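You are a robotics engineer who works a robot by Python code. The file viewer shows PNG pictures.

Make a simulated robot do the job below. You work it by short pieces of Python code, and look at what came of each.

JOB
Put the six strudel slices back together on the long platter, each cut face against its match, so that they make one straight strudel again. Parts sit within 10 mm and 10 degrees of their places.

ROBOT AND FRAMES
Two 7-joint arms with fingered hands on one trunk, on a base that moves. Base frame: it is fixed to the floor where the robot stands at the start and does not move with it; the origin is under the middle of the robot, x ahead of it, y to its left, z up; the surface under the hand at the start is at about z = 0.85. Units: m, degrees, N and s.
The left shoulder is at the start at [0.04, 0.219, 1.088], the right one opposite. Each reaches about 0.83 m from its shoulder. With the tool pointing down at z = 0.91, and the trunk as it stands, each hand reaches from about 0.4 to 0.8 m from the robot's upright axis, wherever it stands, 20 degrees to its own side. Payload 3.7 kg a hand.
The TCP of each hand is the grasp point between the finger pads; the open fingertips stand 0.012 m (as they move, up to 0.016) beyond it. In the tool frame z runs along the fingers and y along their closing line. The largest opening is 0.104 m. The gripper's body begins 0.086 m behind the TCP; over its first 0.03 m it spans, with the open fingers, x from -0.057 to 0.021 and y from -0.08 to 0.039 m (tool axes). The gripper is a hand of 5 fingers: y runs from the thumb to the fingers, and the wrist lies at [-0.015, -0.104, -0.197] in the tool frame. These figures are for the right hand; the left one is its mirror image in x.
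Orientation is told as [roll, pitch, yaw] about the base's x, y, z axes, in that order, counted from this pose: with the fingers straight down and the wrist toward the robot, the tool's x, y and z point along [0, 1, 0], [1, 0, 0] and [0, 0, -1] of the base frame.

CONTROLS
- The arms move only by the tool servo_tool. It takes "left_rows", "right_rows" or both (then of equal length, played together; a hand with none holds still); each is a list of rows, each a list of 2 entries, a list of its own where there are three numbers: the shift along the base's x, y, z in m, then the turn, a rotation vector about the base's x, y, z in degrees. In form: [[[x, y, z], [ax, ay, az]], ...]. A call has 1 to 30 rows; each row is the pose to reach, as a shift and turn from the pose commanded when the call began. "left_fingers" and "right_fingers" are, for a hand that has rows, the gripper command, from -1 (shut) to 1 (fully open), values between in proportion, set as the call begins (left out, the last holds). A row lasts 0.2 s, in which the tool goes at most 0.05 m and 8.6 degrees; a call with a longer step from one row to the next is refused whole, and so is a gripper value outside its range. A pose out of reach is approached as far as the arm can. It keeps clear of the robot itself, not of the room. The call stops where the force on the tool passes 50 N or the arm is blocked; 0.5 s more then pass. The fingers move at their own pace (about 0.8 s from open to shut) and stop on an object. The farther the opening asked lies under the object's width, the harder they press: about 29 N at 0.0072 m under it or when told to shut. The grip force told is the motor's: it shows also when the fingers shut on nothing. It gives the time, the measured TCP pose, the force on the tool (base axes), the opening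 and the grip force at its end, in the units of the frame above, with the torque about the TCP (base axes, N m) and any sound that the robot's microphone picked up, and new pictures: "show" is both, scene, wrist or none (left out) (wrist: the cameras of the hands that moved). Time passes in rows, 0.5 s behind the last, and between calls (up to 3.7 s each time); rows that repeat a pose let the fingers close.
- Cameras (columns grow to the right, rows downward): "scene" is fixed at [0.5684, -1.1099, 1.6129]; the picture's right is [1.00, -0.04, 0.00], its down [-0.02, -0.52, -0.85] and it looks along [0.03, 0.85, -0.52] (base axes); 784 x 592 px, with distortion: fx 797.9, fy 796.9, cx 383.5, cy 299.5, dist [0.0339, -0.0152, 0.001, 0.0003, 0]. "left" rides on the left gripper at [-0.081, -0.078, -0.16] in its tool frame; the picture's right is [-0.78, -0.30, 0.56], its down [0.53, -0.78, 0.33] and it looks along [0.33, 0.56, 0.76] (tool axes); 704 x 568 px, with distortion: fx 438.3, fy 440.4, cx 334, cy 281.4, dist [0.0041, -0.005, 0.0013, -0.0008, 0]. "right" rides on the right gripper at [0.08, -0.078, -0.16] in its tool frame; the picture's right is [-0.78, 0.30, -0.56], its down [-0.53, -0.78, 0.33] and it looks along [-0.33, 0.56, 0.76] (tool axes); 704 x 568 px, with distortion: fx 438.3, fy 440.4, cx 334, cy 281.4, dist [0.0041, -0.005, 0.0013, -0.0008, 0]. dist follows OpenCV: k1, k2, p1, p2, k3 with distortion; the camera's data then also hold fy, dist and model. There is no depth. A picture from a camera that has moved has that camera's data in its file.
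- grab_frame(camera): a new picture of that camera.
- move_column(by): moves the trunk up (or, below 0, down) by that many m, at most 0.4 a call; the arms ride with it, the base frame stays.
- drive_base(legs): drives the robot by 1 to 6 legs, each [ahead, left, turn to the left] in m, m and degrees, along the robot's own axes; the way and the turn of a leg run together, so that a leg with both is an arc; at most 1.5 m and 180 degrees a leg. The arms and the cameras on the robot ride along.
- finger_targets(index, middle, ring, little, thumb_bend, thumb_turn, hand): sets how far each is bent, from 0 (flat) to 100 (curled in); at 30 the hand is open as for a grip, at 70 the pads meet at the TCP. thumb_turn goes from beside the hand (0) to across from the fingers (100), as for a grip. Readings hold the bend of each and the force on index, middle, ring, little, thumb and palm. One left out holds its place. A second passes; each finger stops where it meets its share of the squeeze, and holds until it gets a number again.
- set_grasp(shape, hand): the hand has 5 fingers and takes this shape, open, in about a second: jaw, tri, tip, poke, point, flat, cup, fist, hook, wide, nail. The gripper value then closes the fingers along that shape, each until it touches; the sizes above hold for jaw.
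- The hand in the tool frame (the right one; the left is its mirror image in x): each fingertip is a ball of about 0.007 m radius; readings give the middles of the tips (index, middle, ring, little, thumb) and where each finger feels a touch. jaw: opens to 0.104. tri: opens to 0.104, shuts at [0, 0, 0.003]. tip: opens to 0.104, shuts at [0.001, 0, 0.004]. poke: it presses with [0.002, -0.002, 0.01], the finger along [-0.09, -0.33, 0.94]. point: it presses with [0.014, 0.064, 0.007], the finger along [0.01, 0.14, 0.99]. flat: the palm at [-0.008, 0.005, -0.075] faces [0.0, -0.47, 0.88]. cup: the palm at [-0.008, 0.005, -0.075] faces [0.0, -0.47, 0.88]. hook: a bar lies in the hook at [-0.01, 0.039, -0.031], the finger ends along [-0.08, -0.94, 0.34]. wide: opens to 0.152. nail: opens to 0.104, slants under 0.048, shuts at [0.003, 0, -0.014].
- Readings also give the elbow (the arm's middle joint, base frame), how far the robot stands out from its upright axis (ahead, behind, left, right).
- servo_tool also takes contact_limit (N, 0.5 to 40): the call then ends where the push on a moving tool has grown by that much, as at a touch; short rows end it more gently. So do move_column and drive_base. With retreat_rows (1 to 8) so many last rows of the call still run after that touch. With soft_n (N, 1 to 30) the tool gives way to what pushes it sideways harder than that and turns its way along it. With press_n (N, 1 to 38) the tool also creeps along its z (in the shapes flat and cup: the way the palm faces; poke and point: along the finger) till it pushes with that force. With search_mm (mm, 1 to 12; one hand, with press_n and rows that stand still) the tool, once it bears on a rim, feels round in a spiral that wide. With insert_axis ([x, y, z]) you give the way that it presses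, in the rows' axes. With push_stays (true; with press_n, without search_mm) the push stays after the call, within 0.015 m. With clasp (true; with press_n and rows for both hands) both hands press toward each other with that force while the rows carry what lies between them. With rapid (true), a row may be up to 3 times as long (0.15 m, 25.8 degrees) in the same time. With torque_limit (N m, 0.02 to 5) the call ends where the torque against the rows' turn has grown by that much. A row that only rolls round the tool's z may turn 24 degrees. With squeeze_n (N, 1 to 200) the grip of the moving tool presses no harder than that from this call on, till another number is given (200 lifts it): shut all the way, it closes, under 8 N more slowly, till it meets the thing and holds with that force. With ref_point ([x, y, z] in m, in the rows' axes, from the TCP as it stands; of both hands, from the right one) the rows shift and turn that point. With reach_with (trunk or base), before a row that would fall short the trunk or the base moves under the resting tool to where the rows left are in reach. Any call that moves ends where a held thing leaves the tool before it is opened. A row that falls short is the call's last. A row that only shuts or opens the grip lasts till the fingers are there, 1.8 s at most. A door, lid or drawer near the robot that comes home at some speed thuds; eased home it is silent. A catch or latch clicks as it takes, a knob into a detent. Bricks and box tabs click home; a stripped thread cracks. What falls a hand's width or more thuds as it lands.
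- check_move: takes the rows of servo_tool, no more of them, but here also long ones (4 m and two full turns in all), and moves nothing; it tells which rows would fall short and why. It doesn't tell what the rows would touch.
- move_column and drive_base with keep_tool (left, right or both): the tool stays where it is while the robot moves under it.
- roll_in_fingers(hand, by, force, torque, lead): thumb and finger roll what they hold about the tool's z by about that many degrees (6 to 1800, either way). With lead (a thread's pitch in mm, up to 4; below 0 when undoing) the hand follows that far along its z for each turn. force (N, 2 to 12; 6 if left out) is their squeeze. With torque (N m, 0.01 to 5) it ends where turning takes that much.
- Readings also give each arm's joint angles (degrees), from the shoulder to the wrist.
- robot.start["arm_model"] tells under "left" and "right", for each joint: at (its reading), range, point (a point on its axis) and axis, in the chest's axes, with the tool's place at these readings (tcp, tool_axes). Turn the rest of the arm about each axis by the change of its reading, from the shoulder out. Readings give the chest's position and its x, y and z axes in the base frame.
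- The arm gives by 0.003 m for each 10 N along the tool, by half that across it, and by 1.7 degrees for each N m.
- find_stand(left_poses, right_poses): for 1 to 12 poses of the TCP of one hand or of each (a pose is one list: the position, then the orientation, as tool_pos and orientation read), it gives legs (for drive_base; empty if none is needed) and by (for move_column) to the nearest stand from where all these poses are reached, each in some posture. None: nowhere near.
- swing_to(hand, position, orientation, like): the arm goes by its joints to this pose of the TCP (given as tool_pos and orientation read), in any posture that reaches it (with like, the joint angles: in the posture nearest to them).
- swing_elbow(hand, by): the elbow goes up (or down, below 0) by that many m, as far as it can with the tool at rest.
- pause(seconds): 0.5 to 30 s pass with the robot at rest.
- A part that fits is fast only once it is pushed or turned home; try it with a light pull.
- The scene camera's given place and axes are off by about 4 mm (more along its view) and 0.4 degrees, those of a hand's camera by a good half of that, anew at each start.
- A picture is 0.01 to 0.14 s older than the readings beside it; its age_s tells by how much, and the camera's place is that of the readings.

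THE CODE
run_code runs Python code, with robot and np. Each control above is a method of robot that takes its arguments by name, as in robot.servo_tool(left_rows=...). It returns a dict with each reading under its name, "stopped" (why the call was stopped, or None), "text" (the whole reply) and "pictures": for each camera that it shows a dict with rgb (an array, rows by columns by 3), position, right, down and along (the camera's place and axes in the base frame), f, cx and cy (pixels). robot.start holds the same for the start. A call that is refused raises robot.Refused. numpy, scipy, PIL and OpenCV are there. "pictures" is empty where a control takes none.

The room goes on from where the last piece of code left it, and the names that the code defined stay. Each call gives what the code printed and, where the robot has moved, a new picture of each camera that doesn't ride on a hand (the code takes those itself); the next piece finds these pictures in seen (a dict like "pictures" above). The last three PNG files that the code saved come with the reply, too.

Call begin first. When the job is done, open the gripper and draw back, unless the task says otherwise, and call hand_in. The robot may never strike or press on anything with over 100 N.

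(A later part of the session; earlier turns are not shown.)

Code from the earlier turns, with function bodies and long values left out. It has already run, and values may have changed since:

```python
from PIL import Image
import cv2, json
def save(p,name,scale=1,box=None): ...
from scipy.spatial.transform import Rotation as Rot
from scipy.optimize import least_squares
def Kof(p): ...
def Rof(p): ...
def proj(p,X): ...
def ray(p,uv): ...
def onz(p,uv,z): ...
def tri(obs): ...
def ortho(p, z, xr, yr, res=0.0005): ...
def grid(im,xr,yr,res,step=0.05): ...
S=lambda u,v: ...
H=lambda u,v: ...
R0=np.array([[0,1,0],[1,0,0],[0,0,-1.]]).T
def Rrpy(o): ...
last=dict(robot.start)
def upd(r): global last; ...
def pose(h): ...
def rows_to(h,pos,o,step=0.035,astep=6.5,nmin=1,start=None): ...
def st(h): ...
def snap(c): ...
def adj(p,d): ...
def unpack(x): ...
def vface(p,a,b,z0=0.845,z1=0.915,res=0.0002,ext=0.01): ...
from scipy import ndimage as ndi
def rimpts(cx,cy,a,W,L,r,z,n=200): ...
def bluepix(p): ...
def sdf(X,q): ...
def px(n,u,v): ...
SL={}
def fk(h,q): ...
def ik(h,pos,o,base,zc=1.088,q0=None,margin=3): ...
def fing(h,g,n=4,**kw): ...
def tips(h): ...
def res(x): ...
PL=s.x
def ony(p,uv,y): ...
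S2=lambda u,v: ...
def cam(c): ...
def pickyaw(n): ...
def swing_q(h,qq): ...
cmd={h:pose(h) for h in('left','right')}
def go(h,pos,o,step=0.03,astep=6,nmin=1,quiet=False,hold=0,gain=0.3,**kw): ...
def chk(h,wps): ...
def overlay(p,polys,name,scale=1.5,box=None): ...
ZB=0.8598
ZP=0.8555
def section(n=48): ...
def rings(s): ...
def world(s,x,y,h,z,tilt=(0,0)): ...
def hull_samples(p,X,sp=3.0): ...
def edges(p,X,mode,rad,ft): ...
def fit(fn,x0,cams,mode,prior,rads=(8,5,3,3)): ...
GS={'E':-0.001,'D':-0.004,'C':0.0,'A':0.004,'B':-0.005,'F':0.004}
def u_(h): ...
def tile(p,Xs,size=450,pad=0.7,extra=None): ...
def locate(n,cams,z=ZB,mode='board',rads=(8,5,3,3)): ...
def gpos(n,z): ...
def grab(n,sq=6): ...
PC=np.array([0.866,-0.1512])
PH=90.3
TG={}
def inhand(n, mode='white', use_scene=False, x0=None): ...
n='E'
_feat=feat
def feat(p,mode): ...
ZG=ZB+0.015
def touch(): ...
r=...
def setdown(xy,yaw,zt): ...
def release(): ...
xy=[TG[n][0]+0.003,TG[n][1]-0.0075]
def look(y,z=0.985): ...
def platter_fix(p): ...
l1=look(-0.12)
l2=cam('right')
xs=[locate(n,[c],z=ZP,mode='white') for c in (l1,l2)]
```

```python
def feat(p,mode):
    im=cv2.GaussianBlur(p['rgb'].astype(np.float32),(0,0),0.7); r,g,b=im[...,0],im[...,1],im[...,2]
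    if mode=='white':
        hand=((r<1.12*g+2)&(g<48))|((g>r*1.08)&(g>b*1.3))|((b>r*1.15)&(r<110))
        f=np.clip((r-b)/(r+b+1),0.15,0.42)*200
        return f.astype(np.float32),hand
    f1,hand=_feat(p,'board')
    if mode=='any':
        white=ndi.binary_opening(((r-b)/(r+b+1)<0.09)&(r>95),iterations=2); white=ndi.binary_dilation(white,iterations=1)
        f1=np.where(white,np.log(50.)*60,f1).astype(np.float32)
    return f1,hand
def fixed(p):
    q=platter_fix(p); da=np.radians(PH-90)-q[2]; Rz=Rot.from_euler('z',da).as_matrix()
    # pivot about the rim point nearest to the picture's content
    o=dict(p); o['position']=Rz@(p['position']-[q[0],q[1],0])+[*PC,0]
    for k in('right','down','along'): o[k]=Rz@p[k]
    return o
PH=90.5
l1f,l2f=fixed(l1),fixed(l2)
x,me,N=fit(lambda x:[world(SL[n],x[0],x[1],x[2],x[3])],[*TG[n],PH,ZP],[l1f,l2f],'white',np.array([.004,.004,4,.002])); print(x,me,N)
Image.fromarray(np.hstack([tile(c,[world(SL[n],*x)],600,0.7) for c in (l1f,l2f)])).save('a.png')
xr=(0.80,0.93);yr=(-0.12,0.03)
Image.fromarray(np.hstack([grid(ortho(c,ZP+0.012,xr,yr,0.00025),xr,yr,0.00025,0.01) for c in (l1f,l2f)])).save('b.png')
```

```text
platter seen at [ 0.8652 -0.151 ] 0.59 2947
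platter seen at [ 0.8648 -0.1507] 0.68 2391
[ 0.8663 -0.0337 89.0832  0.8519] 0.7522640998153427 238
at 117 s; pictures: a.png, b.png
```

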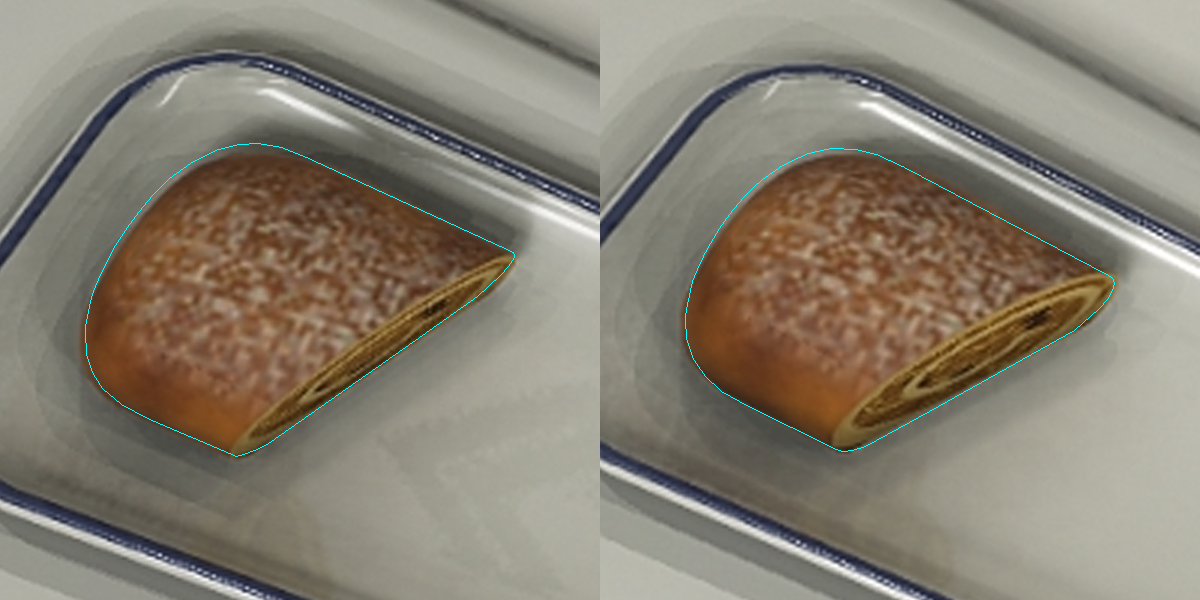

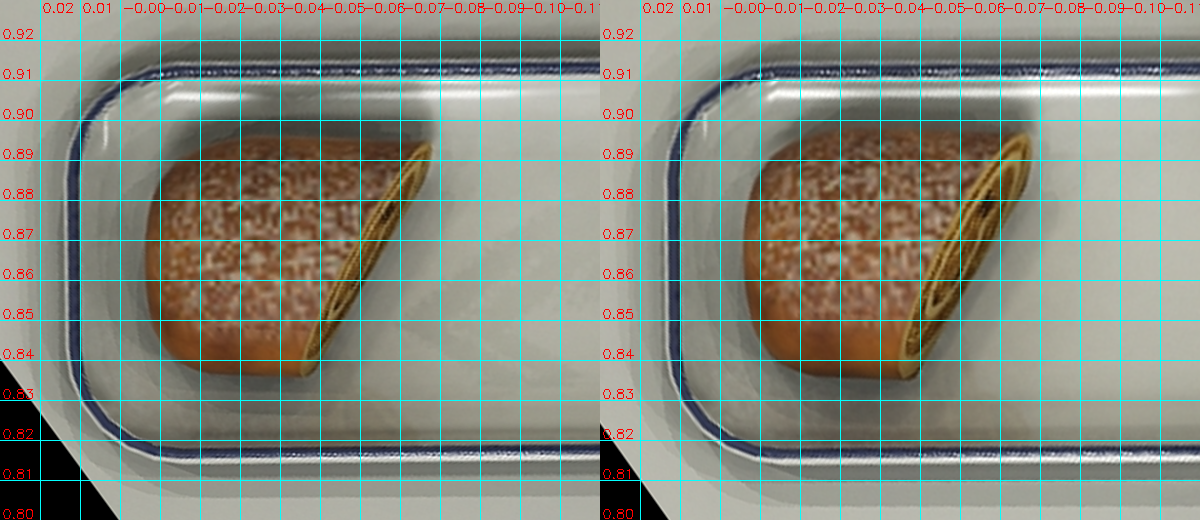

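```python
PLACED={'E':np.array([0.8655,-0.0338,89.5])}
n='D'
def hover(n):
    go('right',gpos(n,0.97),[0,0,pickyaw(n)],right_fingers=0.5,quiet=True); c1=cam('right')
    go('right',gpos(n,0.925),[0,0,pickyaw(n)],step=0.015); c2=cam('right'); tips('right')
    xs=[locate(n,[c],mode='any',rads=(6,4,3,3)) for c in (c1,c2)]
    Image.fromarray(np.hstack([tile(c,[world(SL[n],*x,ZB)],600,0.9) for c,x in zip((c1,c2),xs)])).save('a.png')
    return xs
xs=hover(n)
```

```text
right pos [0.5513, -0.0033, 0.9233] o [0.0, 0.1, -43.1] F [0.8, -1.2, 0.0] gap 0.0776 gf 0.2 ff [0.0, 0.0, 0.1, 0.1, 0.0, 0.0] 
   q [114.8, 38.3, -113.1, 118.8, 84.6, -106.4, 147.9] elb [0.5132, -0.2224, 1.1948] stopped None t 121.8
  gap 0.0776 bend [40.0, 40.0, 95.0, 96.0, 40.0, 99.0] tips [[7, 45, 4], [-9, 46, 5], [-25, -7, -55], [-36, -9, -62], [1, -47, 4]]
D at [ 0.5515 -0.0022 46.5741] shift [-1.513  -3.0775] -0.2 res 0.46 118
D at [ 0.5511 -0.002  46.5152] shift [-1.9124 -2.9083] -0.3 res 0.47 120
at 122 s; pictures: scene, a.png
```

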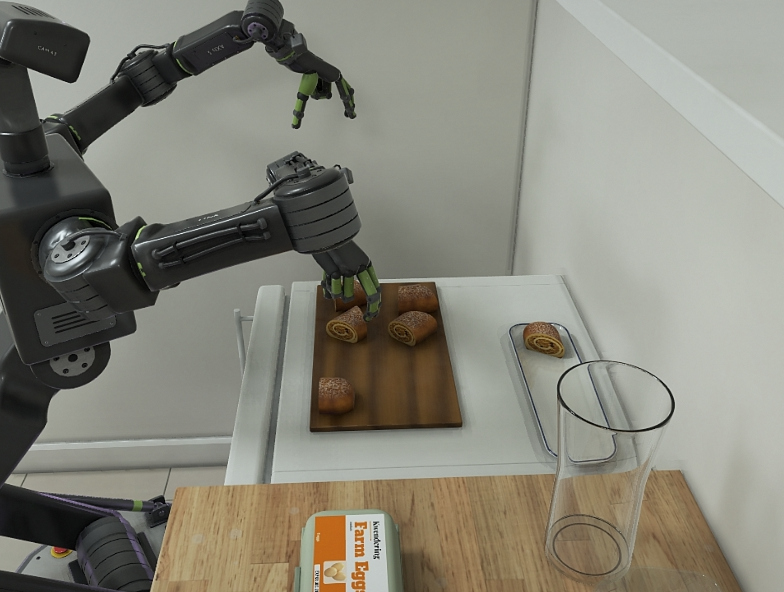

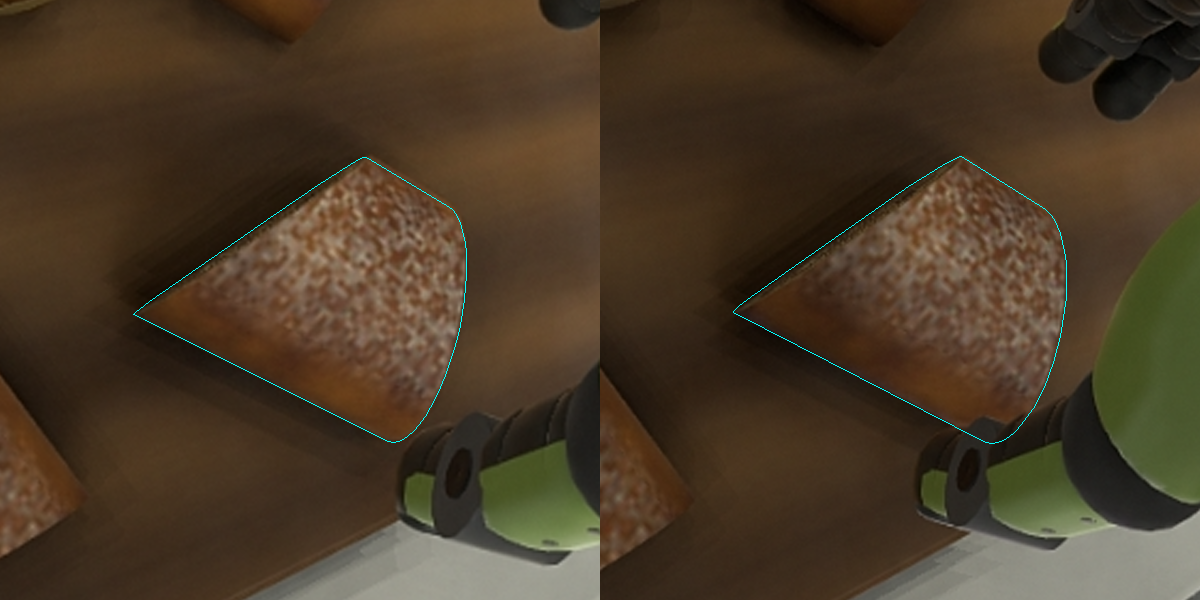

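```python
x=np.mean(xs,0); SL[n]['c']=x[:2]; SL[n]['h']=x[2]
def lower(n):
    r=go('right',gpos(n,ZG),[0,0,pickyaw(n)],step=0.005,contact_limit=4)
    c=cam('right'); x=locate(n,[c],mode='any',rads=(6,4,3,3))
    p,R=pose('right'); tp=p+np.array(last['right_fingertips'])[[0,1,4]]@(R.as_matrix()@R0).T
    loc=np.c_[(tp[:,:2]-x[:2])@u_(x[2]),(tp[:,:2]-x[:2])@u_(x[2]+90),tp[:,2]-ZB]*1000; s=SL[n]
    print('tips in slice frame\n',loc.round(1)); t=lambda a:0 if a is None else np.tan(np.radians(a))
    print('finger side',round(-s['L']*500-29*t(s['a0']),1),round(s['L']*500-29*t(s['a1']),1),'thumb side',round(-s['L']*500+29*t(s['a0']),1),round(s['L']*500+29*t(s['a1']),1))
    Image.fromarray(tile(c,[world(SL[n],*x,ZB)],800,1.0,extra=tp)).save('a.png'); return x
x=lower(n)
```

```text
right pos [0.55, -0.0048, 0.8759] o [-0.1, 0.2, -43.4] F [0.1, -0.3, 0.0] gap 0.0776 gf 0.1 ff [0.1, 0.0, 0.0, 0.0, 0.1, 0.0] 
   q [112.5, 36.2, -120.3, 119.4, 81.0, -99.9, 152.5] elb [0.5228, -0.2099, 1.1871] stopped None t 124.2
D at [ 0.5513 -0.002  46.9408] shift [0.0045 0.127 ] 0.4 res 0.02 98
tips in slice frame
 [[  4.  -45.7  12. ]
 [-12.  -47.   11.3]
 [ -2.1  46.   12.5]]
finger side -16.3 8.2 thumb side -30.8 39.0
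at 124 s; pictures: scene, a.png
```

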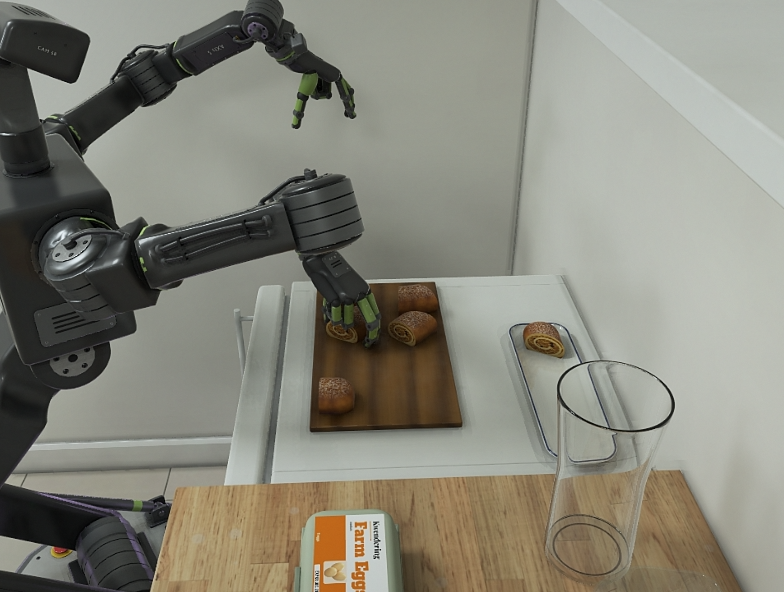

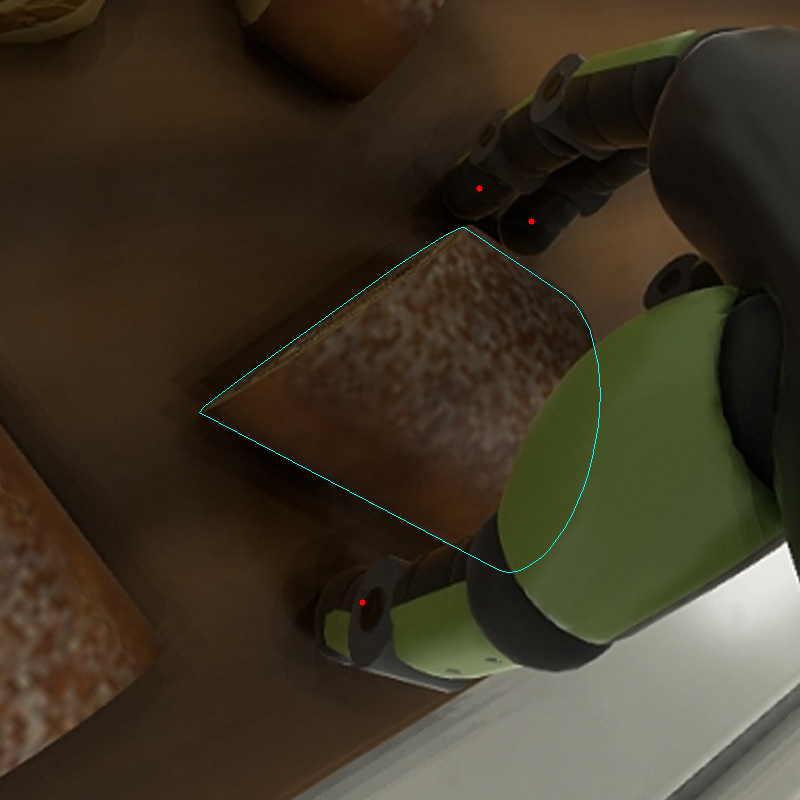

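```python
def close_lift(n,sq=8):
    c2=cam('right')
    upd(robot.servo_tool(right_rows=[[[0,0,0],[0,0,0]]]*8,right_fingers=-1,squeeze_n=sq)); touch()
    c3=cam('right')
    go('right',gpos(n,ZG+0.008),[0,0,pickyaw(n)],step=0.004,hold=3,quiet=True); touch(); print(last['right_mean force'])
    upd(robot.pause(seconds=3)); touch()
    c5=cam('right')
    g=lambda c:(255*(cv2.resize(c['rgb'][250:500,190:440],None,fx=1.8,fy=1.8,interpolation=cv2.INTER_CUBIC)/255.)**0.6).astype(np.uint8)
    Image.fromarray(np.hstack([g(c) for c in (c2,c3,c5)])).save('a.png')
close_lift(n)
```

```text
gap 0.0522 ff [3.8, 3.8, 0.1, 0.0, 7.7, 0.0] tips [[7.7, 32.5, 4.2], [-9.1, 32.6, 4.2], [0.0, -33.9, 2.9]] ['right_touch: [[0.0079, 0.0278, 0.0018], [-0.0096, 0.0278, 0.0014], -, -, [-0.0002, -0.0299, 0.0027]]']
   gap 0.0521 ff [3.7, 3.8, 0.0, 0.0, 7.8, 0.0] tips [[7.7, 32.5, 4.2], [-9.1, 32.6, 4.2], [0.0, -33.9, 2.9]] ['right_touch: [[0.0084, 0.0291, 0.0017], [-0.0089, 0.0279, 0.0019], -, -, [0.0001, -0.0298, 0.0028]]']
[-0.03, -0.53, -0.88]
   gap 0.0521 ff [3.8, 3.8, 0.1, 0.0, 7.8, 0.0] tips [[7.7, 32.5, 4.2], [-9.1, 32.6, 4.2], [0.0, -33.9, 2.9]] ['right_touch: [[0.009, 0.0275, 0.0022], [-0.0092, 0.028, 0.0028], -, -, [0.0004, -0.0293, 0.0028]]']
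at 131 s; pictures: scene, a.png
```

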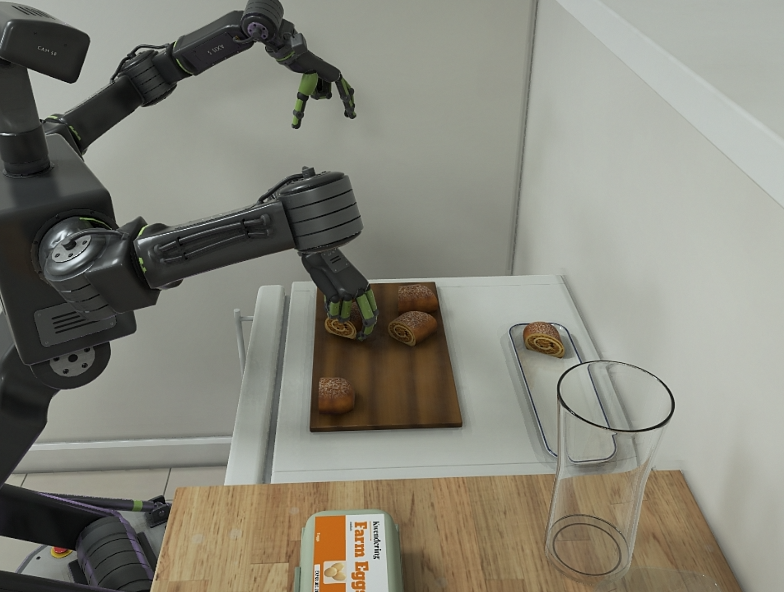

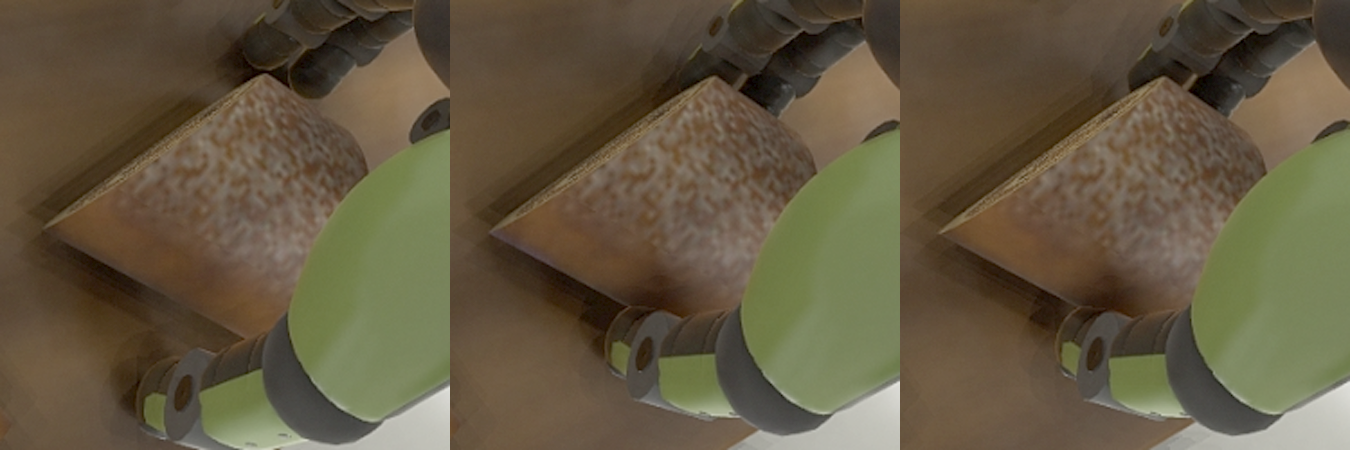

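```python
def carry(wps,step=0.012,astep=3):
    for pos,yaw in wps:
        p0,r0=cmd['right']; k=len(rows_to('right',pos,[0,0,yaw],step,astep,start=cmd['right']))
        parts=int(np.ceil(k/28)); y0=r0.as_euler('xyz',degrees=True)[2]
        for i in range(1,parts+1):
            r=go('right',p0+(np.array(pos)-p0)*i/parts,[0,0,y0+(yaw-y0)*i/parts],step=step,astep=astep,quiet=True)
            if r['stopped']: return False
    st('right'); touch(); return True
ok=carry([(gpos(n,0.893),pickyaw(n)),([0.565,-0.10,0.893],-20),([0.66,-0.11,0.893],0.5),([0.8665,-0.11,0.893],0.5)])
if ok:
    IH=inhand(n,use_scene=False,x0=[-GS[n],-0.001,0,0.0155,0,0]); c=cam('right'); platter_fix(c)
    save(c,'b.png',1.5)
```

```text
right pos [0.8662, -0.1092, 0.8919] o [0.3, -0.3, 0.3] F [0.5, -0.6, 0.1] gap 0.0516 gf 8.2 ff [3.5, 3.5, 0.0, 0.0, 7.3, 0.0] 
   q [104.2, 52.0, -116.2, 62.6, 77.5, -53.0, 48.6] elb [0.5158, -0.2916, 1.1317] stopped None t 140.6
   gap 0.0516 ff [3.5, 3.5, 0.0, 0.0, 7.3, 0.0] tips [[8.7, 31.8, 3.4], [-8.4, 32.5, 4.3], [0.0, -33.9, 2.9]] ['right_touch: [[0.009, 0.0282, 0.0032], [-0.0077, 0.028, 0.0029], -, -, [-0.0005, -0.0299, 0.0028]]']
in hand [ 0.0031 -0.0007  1.1086  0.0154 -0.0974  0.3389] res 0.04 86
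platter seen at [ 0.8658 -0.1519] 0.76 4655
at 141 s; pictures: scene, a.png, b.png
```

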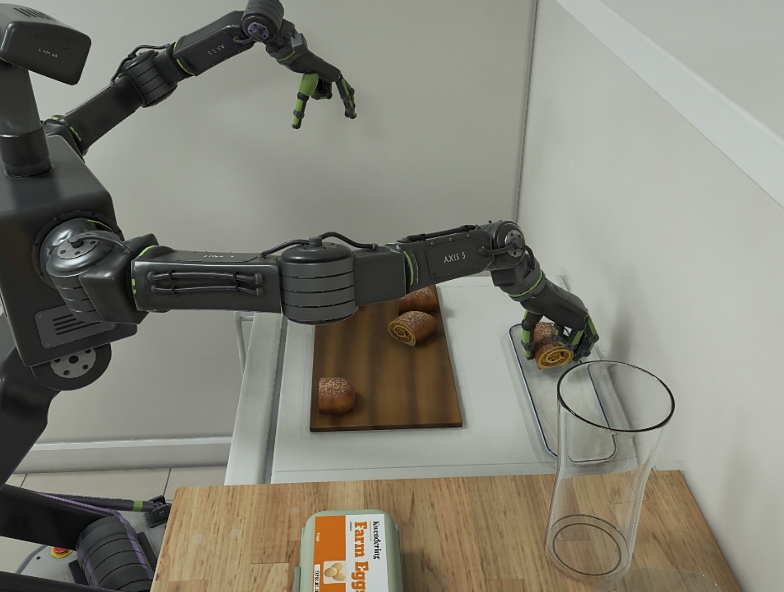

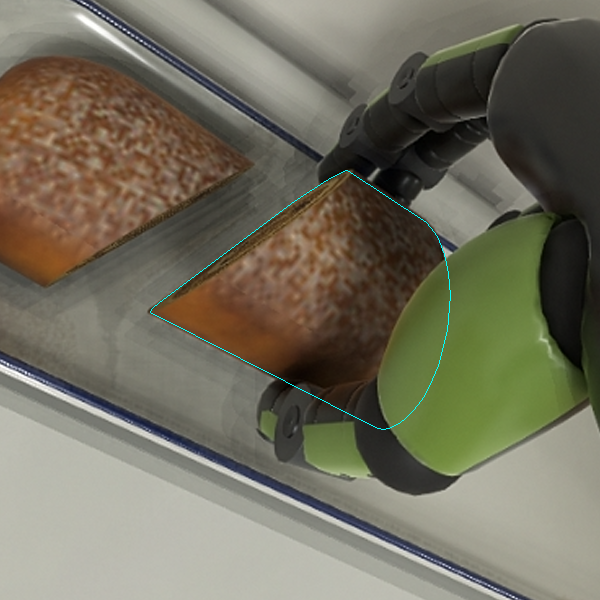

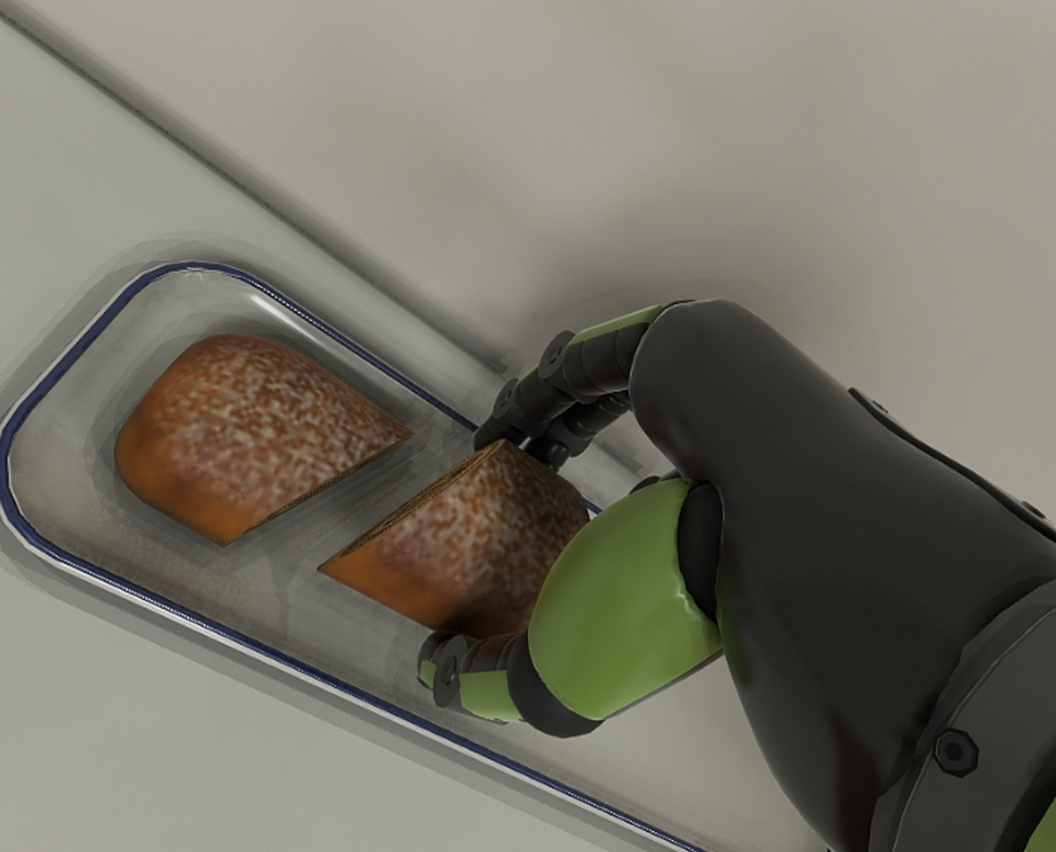

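```python
def rel(n,prev,IH,zp=ZP-0.002):
    c=cam('right'); p,R=pose('right'); Rt=R.as_matrix(); yaw=last['right_orientation'][2]
    pc=p+Rt@[IH[1],IH[0],0]; xh=[pc[0],pc[1],90+yaw+IH[2]]; zh=p[2]-IH[3]-0.001
    xp=PLACED[prev]
    a,me,N=fit(lambda x:[world(SL[n],*x,zh)],xh,[c],'white',np.array([.002,.002,2]),rads=(4,3,3))
    b,me2,N2=fit(lambda x:[world(SL[prev],*x,zp)],xp,[c],'white',np.array([.002,.002,2]),rads=(5,3,3))
    j=b[:2]-u_(b[2])*SL[prev]['L']/2; e=a[:2]+u_(a[2])*SL[n]['L']/2
    print('held',a,N,'prev',b,N2,'needed shift mm',(j-e)*1000,'dh',round(b[2]-a[2],1))
    Xs=[world(SL[n],*a,zh),world(SL[prev],*b,zp)]
    c2=dict(c); c2['rgb']=(255*(c['rgb']/255.)**0.75).astype(np.uint8)
    Image.fromarray(tile(c2,Xs,900,0.6)).save('a.png'); return j-e
YAW=-0.8
go('right',[0.866,-0.0935,0.885],[0,0,YAW],step=0.006,quiet=True)
go('right',[0.866,-0.0935,0.8735],[0,0,YAW],step=0.003,contact_limit=2.5); touch()
d=rel(n,'E',IH)
```

```text
right pos [0.8659, -0.0925, 0.8722] o [-0.2, 0.2, -1.1] F [0.4, 0.5, -0.3] gap 0.0515 gf 8.3 ff [4.0, 3.5, 0.0, 0.1, 7.8, 0.1] 
   q [102.7, 48.5, -118.7, 60.7, 77.5, -51.6, 52.7] elb [0.5198, -0.2694, 1.129] stopped None t 142.9
   gap 0.0515 ff [4.0, 3.5, 0.0, 0.1, 7.8, 0.1] tips [[8.7, 31.8, 3.4], [-8.4, 32.5, 4.3], [-0.5, -34.7, 3.6]] ['right_touch: [[0.0094, 0.0283, 0.0026], [-0.0082, 0.0286, 0.0029], -, -, [0.0002, -0.0298, 0.0043]]']
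held [ 0.8658 -0.0906 88.6305] 74 prev [ 0.8644 -0.0364 90.0161] 138 needed shift mm [-2.0169  2.9007] dh 1.4
at 143 s; pictures: scene, a.png
```

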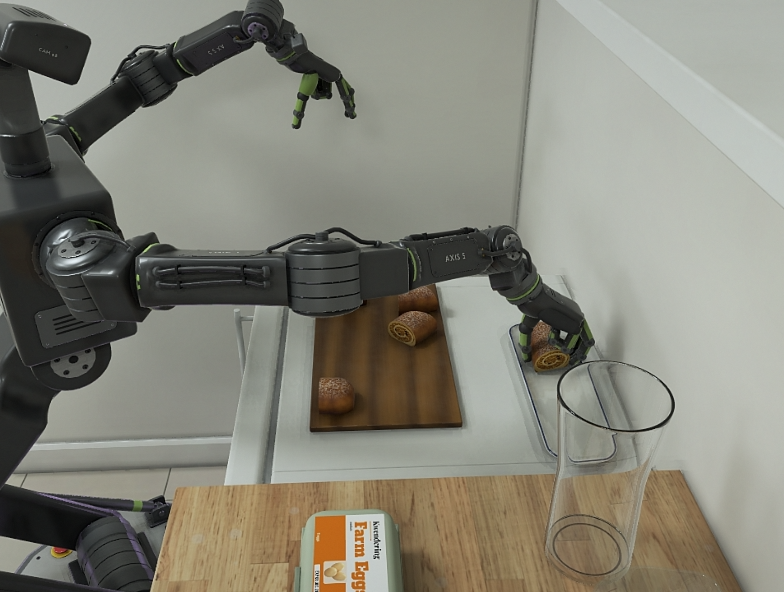

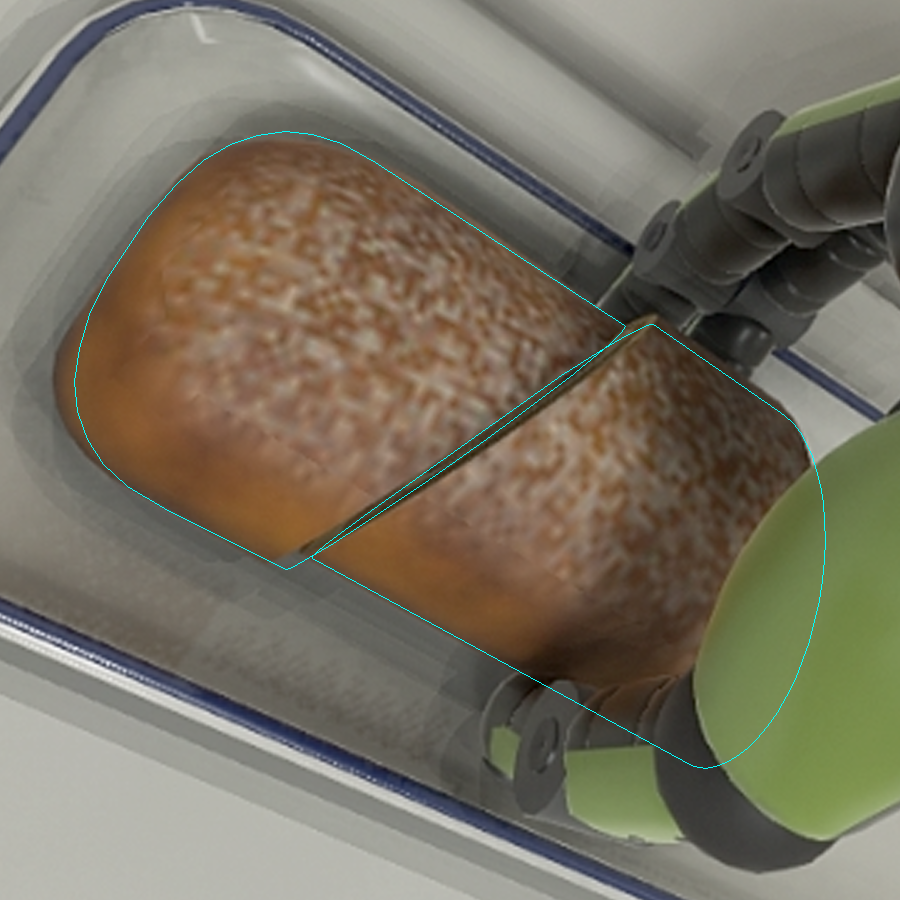

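```python
def nudge(d,dyaw=0,n=2,**kw):
    p,R=cmd['right']; R2=Rot.from_euler('z',dyaw,degrees=True)*R
    return go('right',p+np.array(d),R2,step=0.0015,nmin=n,gain=0,contact_limit=3,**kw)
nudge([-0.0012,0.0028,0],0.5)
nudge([0,0,-0.0025],hold=3); touch(); print(last.get('right_mean force'))
d=rel(n,'E',IH); c=cam('right'); save(c,'b.png',3,(60,220,420,500))
```

```text
right pos [0.8648, -0.0892, 0.8716] o [-0.2, 0.2, -0.4] F [0.3, -0.4, -0.2] gap 0.0515 gf 7.9 ff [4.0, 3.6, 0.1, 0.1, 7.7, 0.0] 
   q [102.6, 48.6, -118.6, 61.3, 77.4, -51.5, 52.7] elb [0.5215, -0.271, 1.1285] stopped None t 143.8
right pos [0.8644, -0.0907, 0.8703] o [-0.2, 0.2, -0.4] F [0.3, 1.2, -0.5] gap 0.0515 gf 8.2 ff [3.8, 3.9, 0.1, 0.0, 7.7, 0.1] 
   q [102.4, 48.6, -118.6, 61.2, 77.3, -51.3, 52.7] elb [0.5234, -0.2705, 1.1266] stopped None t 145.1
   gap 0.0515 ff [3.8, 3.9, 0.1, 0.0, 7.7, 0.1] tips [[8.7, 31.8, 3.4], [-8.4, 32.5, 4.3], [-1.3, -34.7, 2.7]] ['right_touch: [[0.0087, 0.0273, 0.0018], [-0.0074, 0.028, 0.0024], -, -, [-0.0011, -0.0303, 0.0045]]']
[0.19, -0.01, -0.3]
held [ 0.8645 -0.0893 90.6115] 81 prev [ 0.865  -0.0354 90.0667] 136 needed shift mm [0.7697 2.5686] dh -0.5
at 145 s; pictures: scene, a.png, b.png
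```

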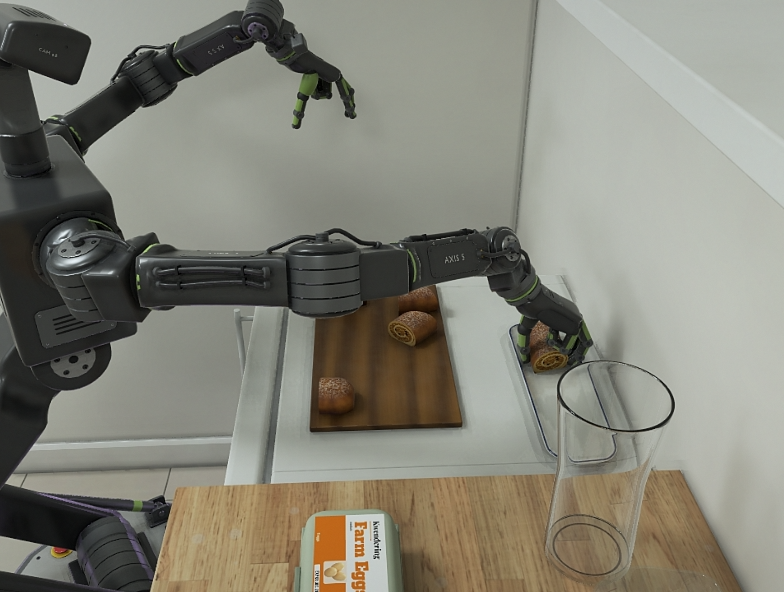

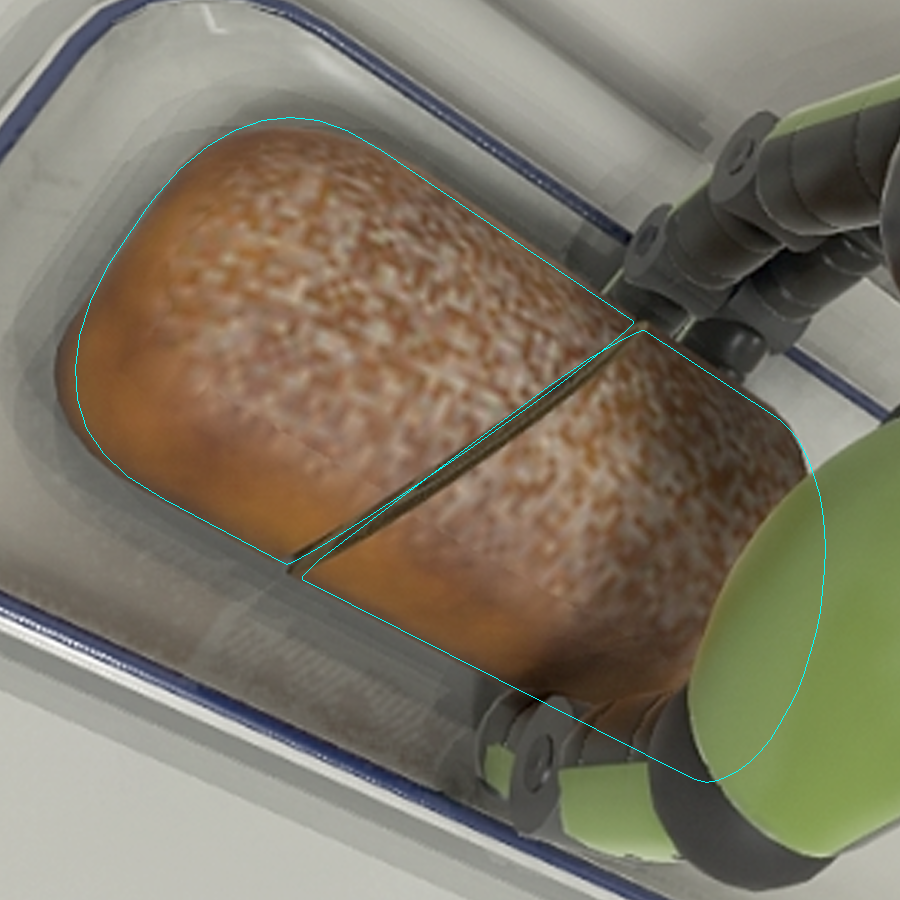

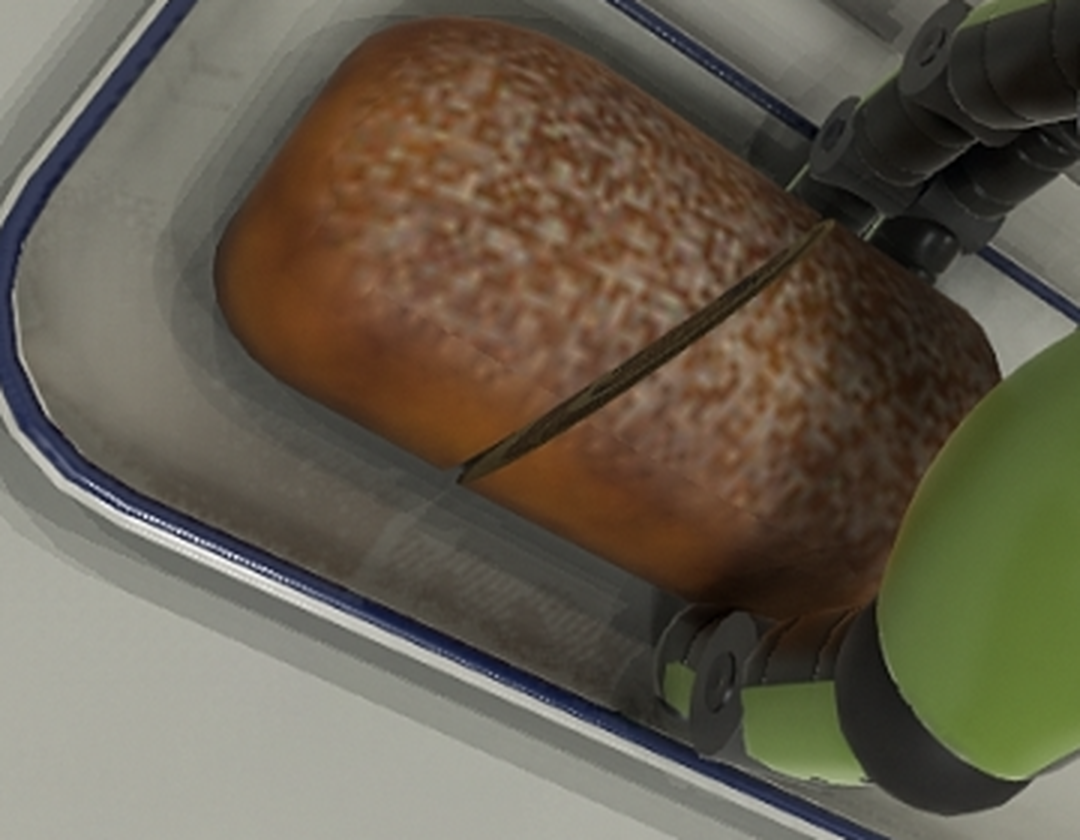

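```python
cf=fixed(c)
for z in (0.852,0.8535,ZP):
    print(z,fit(lambda x:[world(SL['E'],*x,z)],PLACED['E'],[cf],'white',np.array([.002,.002,2]),rads=(5,3,3)))
xr=(0.80,0.93);yr=(-0.12,0.03)
Image.fromarray(np.hstack([grid(ortho(cc,ZP+0.012,xr,yr,0.00025),xr,yr,0.00025,0.01) for cc in (l1f,cf)])).save('b.png')
save(snap('scene'),'a.png',8,(500,300,620,400))
```

```text
platter seen at [ 0.8656 -0.1518] 0.84 4927
0.852 (array([ 0.8665, -0.0349, 89.5468]), np.float64(0.9645652055365601), 127)
0.8535 (array([ 0.8661, -0.0348, 89.3421]), np.float64(1.1246620161688516), 137)
0.8555 (array([ 0.8651, -0.0351, 85.45  ]), np.float64(1.3195219463379073), 143)
at 145 s; pictures: b.png, a.png
```

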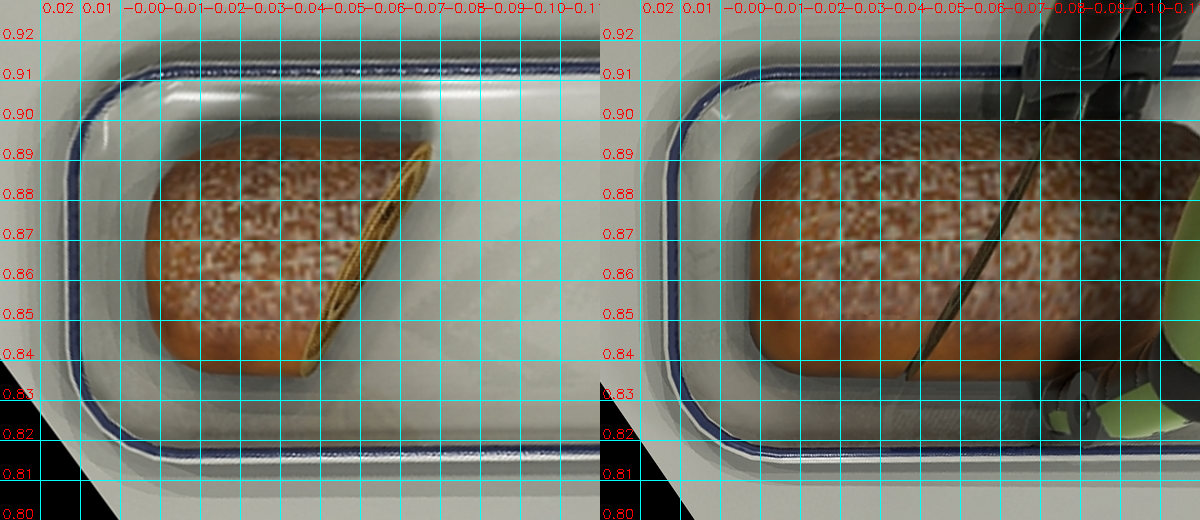

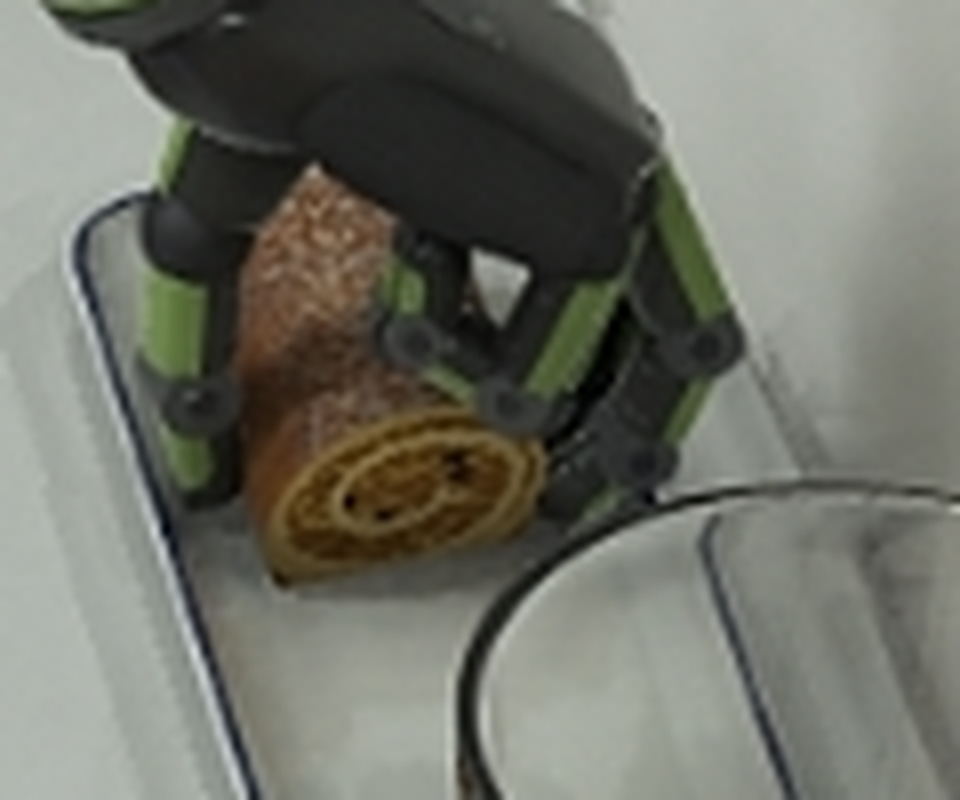

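```python
def jointview(c,yc,name='a.png'):
    xr=(0.81,0.92);yr=(yc-0.06,yc+0.09); im=ortho(c,ZP+0.012,xr,yr,0.00015)
    Image.fromarray((255*(im/255.)**0.75).astype(np.uint8)).save(name)
nudge([0.0003,0.002,-0.0005],hold=3); touch(); print(last.get('right_mean force'))
c=cam('right'); jointview(fixed(c),-0.06)
```

```text
right pos [0.8646, -0.0884, 0.8713] o [-0.2, 0.2, -0.3] F [-1.0, -0.3, -0.2] gap 0.0515 gf 7.5 ff [4.0, 3.4, 0.0, 0.1, 7.7, 0.0] 
   q [102.3, 48.2, -118.5, 61.0, 77.3, -51.4, 52.8] elb [0.5235, -0.2674, 1.1327] stopped None t 146.3
   gap 0.0515 ff [4.0, 3.4, 0.0, 0.1, 7.7, 0.0] tips [[7.6, 32.4, 4.6], [-8.7, 33.6, 4.0], [-0.6, -35.1, 2.6]] ['right_touch: [[0.0083, 0.0277, 0.0017], [-0.0091, 0.0284, 0.0025], -, -, [-0.0003, -0.0299, 0.0041]]']
[-0.32, -0.3, -0.89]
platter seen at [ 0.8653 -0.1522] 0.75 4860
at 146 s; pictures: scene, a.png
```

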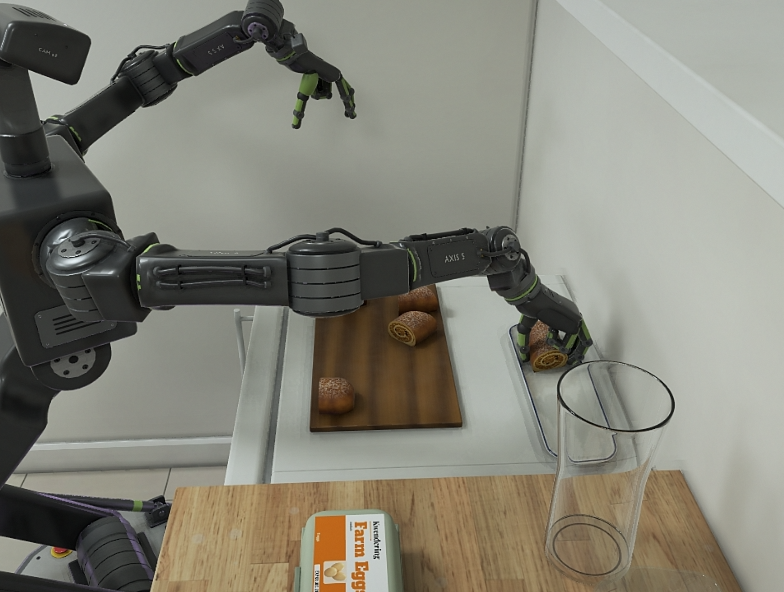

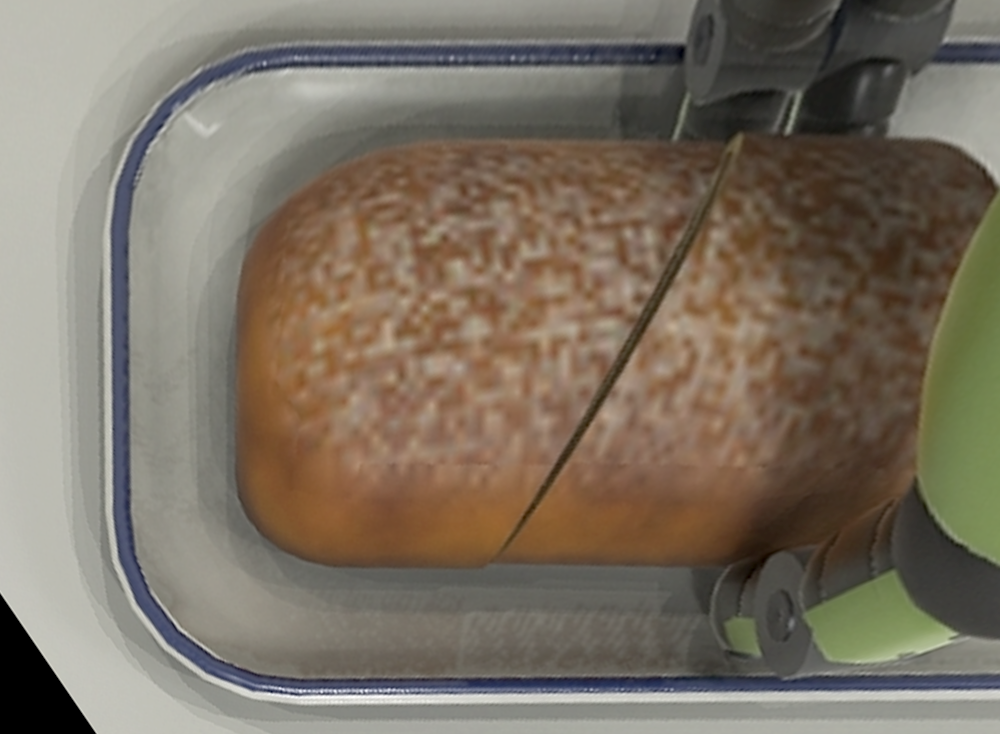

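```python
nudge([0,0.0004,-0.0015],hold=4); touch(); print(last.get('right_mean force'))
def release():
    b=last['right_bend']; print('bend',b)
    upd(robot.finger_targets(hand='right',index=float(b[0]-2.5),middle=float(b[1]-2.5),thumb_bend=float(b[4]-2.5))); touch()
    p,R=cmd['right']
    go('right',p+[0,0,0.014],R,step=0.004,quiet=True); touch()
    go('right',p+[0,0,0.07],R,step=0.01,right_fingers=0.3,quiet=True)
def inspect(n,y):
    l=fixed(look(y)); 
    x,me,N=fit(lambda x:[world(SL[n],*x,0.853)],[*TG[n],PH],[l],'white',np.array([.002,.002,2]),rads=(6,4,3,3)); print(n,x,me,N,'vs plan mm',(x[:2]-TG[n])*1000)
    PLACED[n]=x
    xr=(0.80,0.93);yr=(y-0.04,y+0.17); im=ortho(l,ZP+0.012,xr,yr,0.0002)
    for uv in [world(SL[n],*x,0.853)]:
        pts=onz(l,proj(l,uv),ZP+0.012); pp=np.c_[(yr[1]-pts[:,1])/0.0002,(xr[1]-pts[:,0])/0.0002]
        for q in cv2.convexHull(pp.astype(np.int32))[:,0]: cv2.circle(im,tuple(q.tolist()),1,(0,255,255),-1)
    Image.fromarray(im).save('b.png'); return l
release()
l=inspect(n,-0.15)
```

```text
right pos [0.8642, -0.0884, 0.8684] o [-0.2, 0.3, -0.4] F [1.3, 0.1, 0.2] gap 0.0515 gf 8.2 ff [4.3, 3.7, 0.0, 0.0, 7.7, 0.1] 
   q [102.1, 48.1, -118.4, 60.8, 77.3, -51.3, 52.9] elb [0.5231, -0.2696, 1.1275] stopped None t 147.7
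   gap 0.0515 ff [4.3, 3.7, 0.0, 0.0, 7.7, 0.1] tips [[7.6, 32.4, 4.6], [-8.5, 32.1, 4.6], [-0.6, -35.1, 2.6]] ['right_touch: [[0.0082, 0.0279, 0.0021], [-0.0085, 0.0283, 0.0029], -, -, [-0.0005, -0.0298, 0.0035]]']
[0.58, 0.3, 0.99]
bend [51.0, 50.0, 100.0, 100.0, 49.0, 100.0]
   gap 0.0589 ff [0.1, 1.5, 0.0, 0.0, 2.9, 0.0] tips [[7.5, 35.3, 3.9], [-8.1, 36.9, 5.5], [-0.9, -39.1, 3.0]] ['right_touch: [-, [-0.0084, 0.0465, 0.0044], -, -, [0.0014, -0.0434, 0.0117]]']
!! off target [-0.0012 -0.0001 -0.0072] [-0.1  0.1 -0. ] stopped in row 4 (right hand): the held thing left the tool; the commanded pose is now the measured one
right pos [0.8639, -0.0881, 0.8754] o [-0.2, 0.2, -0.4] F [0.5, -0.4, -0.5] gap 0.0598 gf 0.1 ff [0.0, 0.0, 0.0, 0.1, 0.0, 0.0] 
   q [102.6, 48.4, -118.0, 61.0, 77.3, -52.0, 52.5] elb [0.5246, -0.2711, 1.1303] stopped stopped in row 4 (right hand): the held thing left the tool; the commanded pose is now the measured one t 149.9
   gap 0.0598 ff [0.0, 0.0, 0.0, 0.1, 0.0, 0.0] tips [[5.9, 34.8, 4.3], [-10.7, 36.7, 3.9], [-0.9, -39.1, 3.0]] []
platter seen at [ 0.8633 -0.1506] 0.92 2967
D [ 0.8669 -0.0816 89.6583] 0.4630214729021457 111 vs plan mm [1.2139 2.0927]
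at 153 s; pictures: scene, b.png
```

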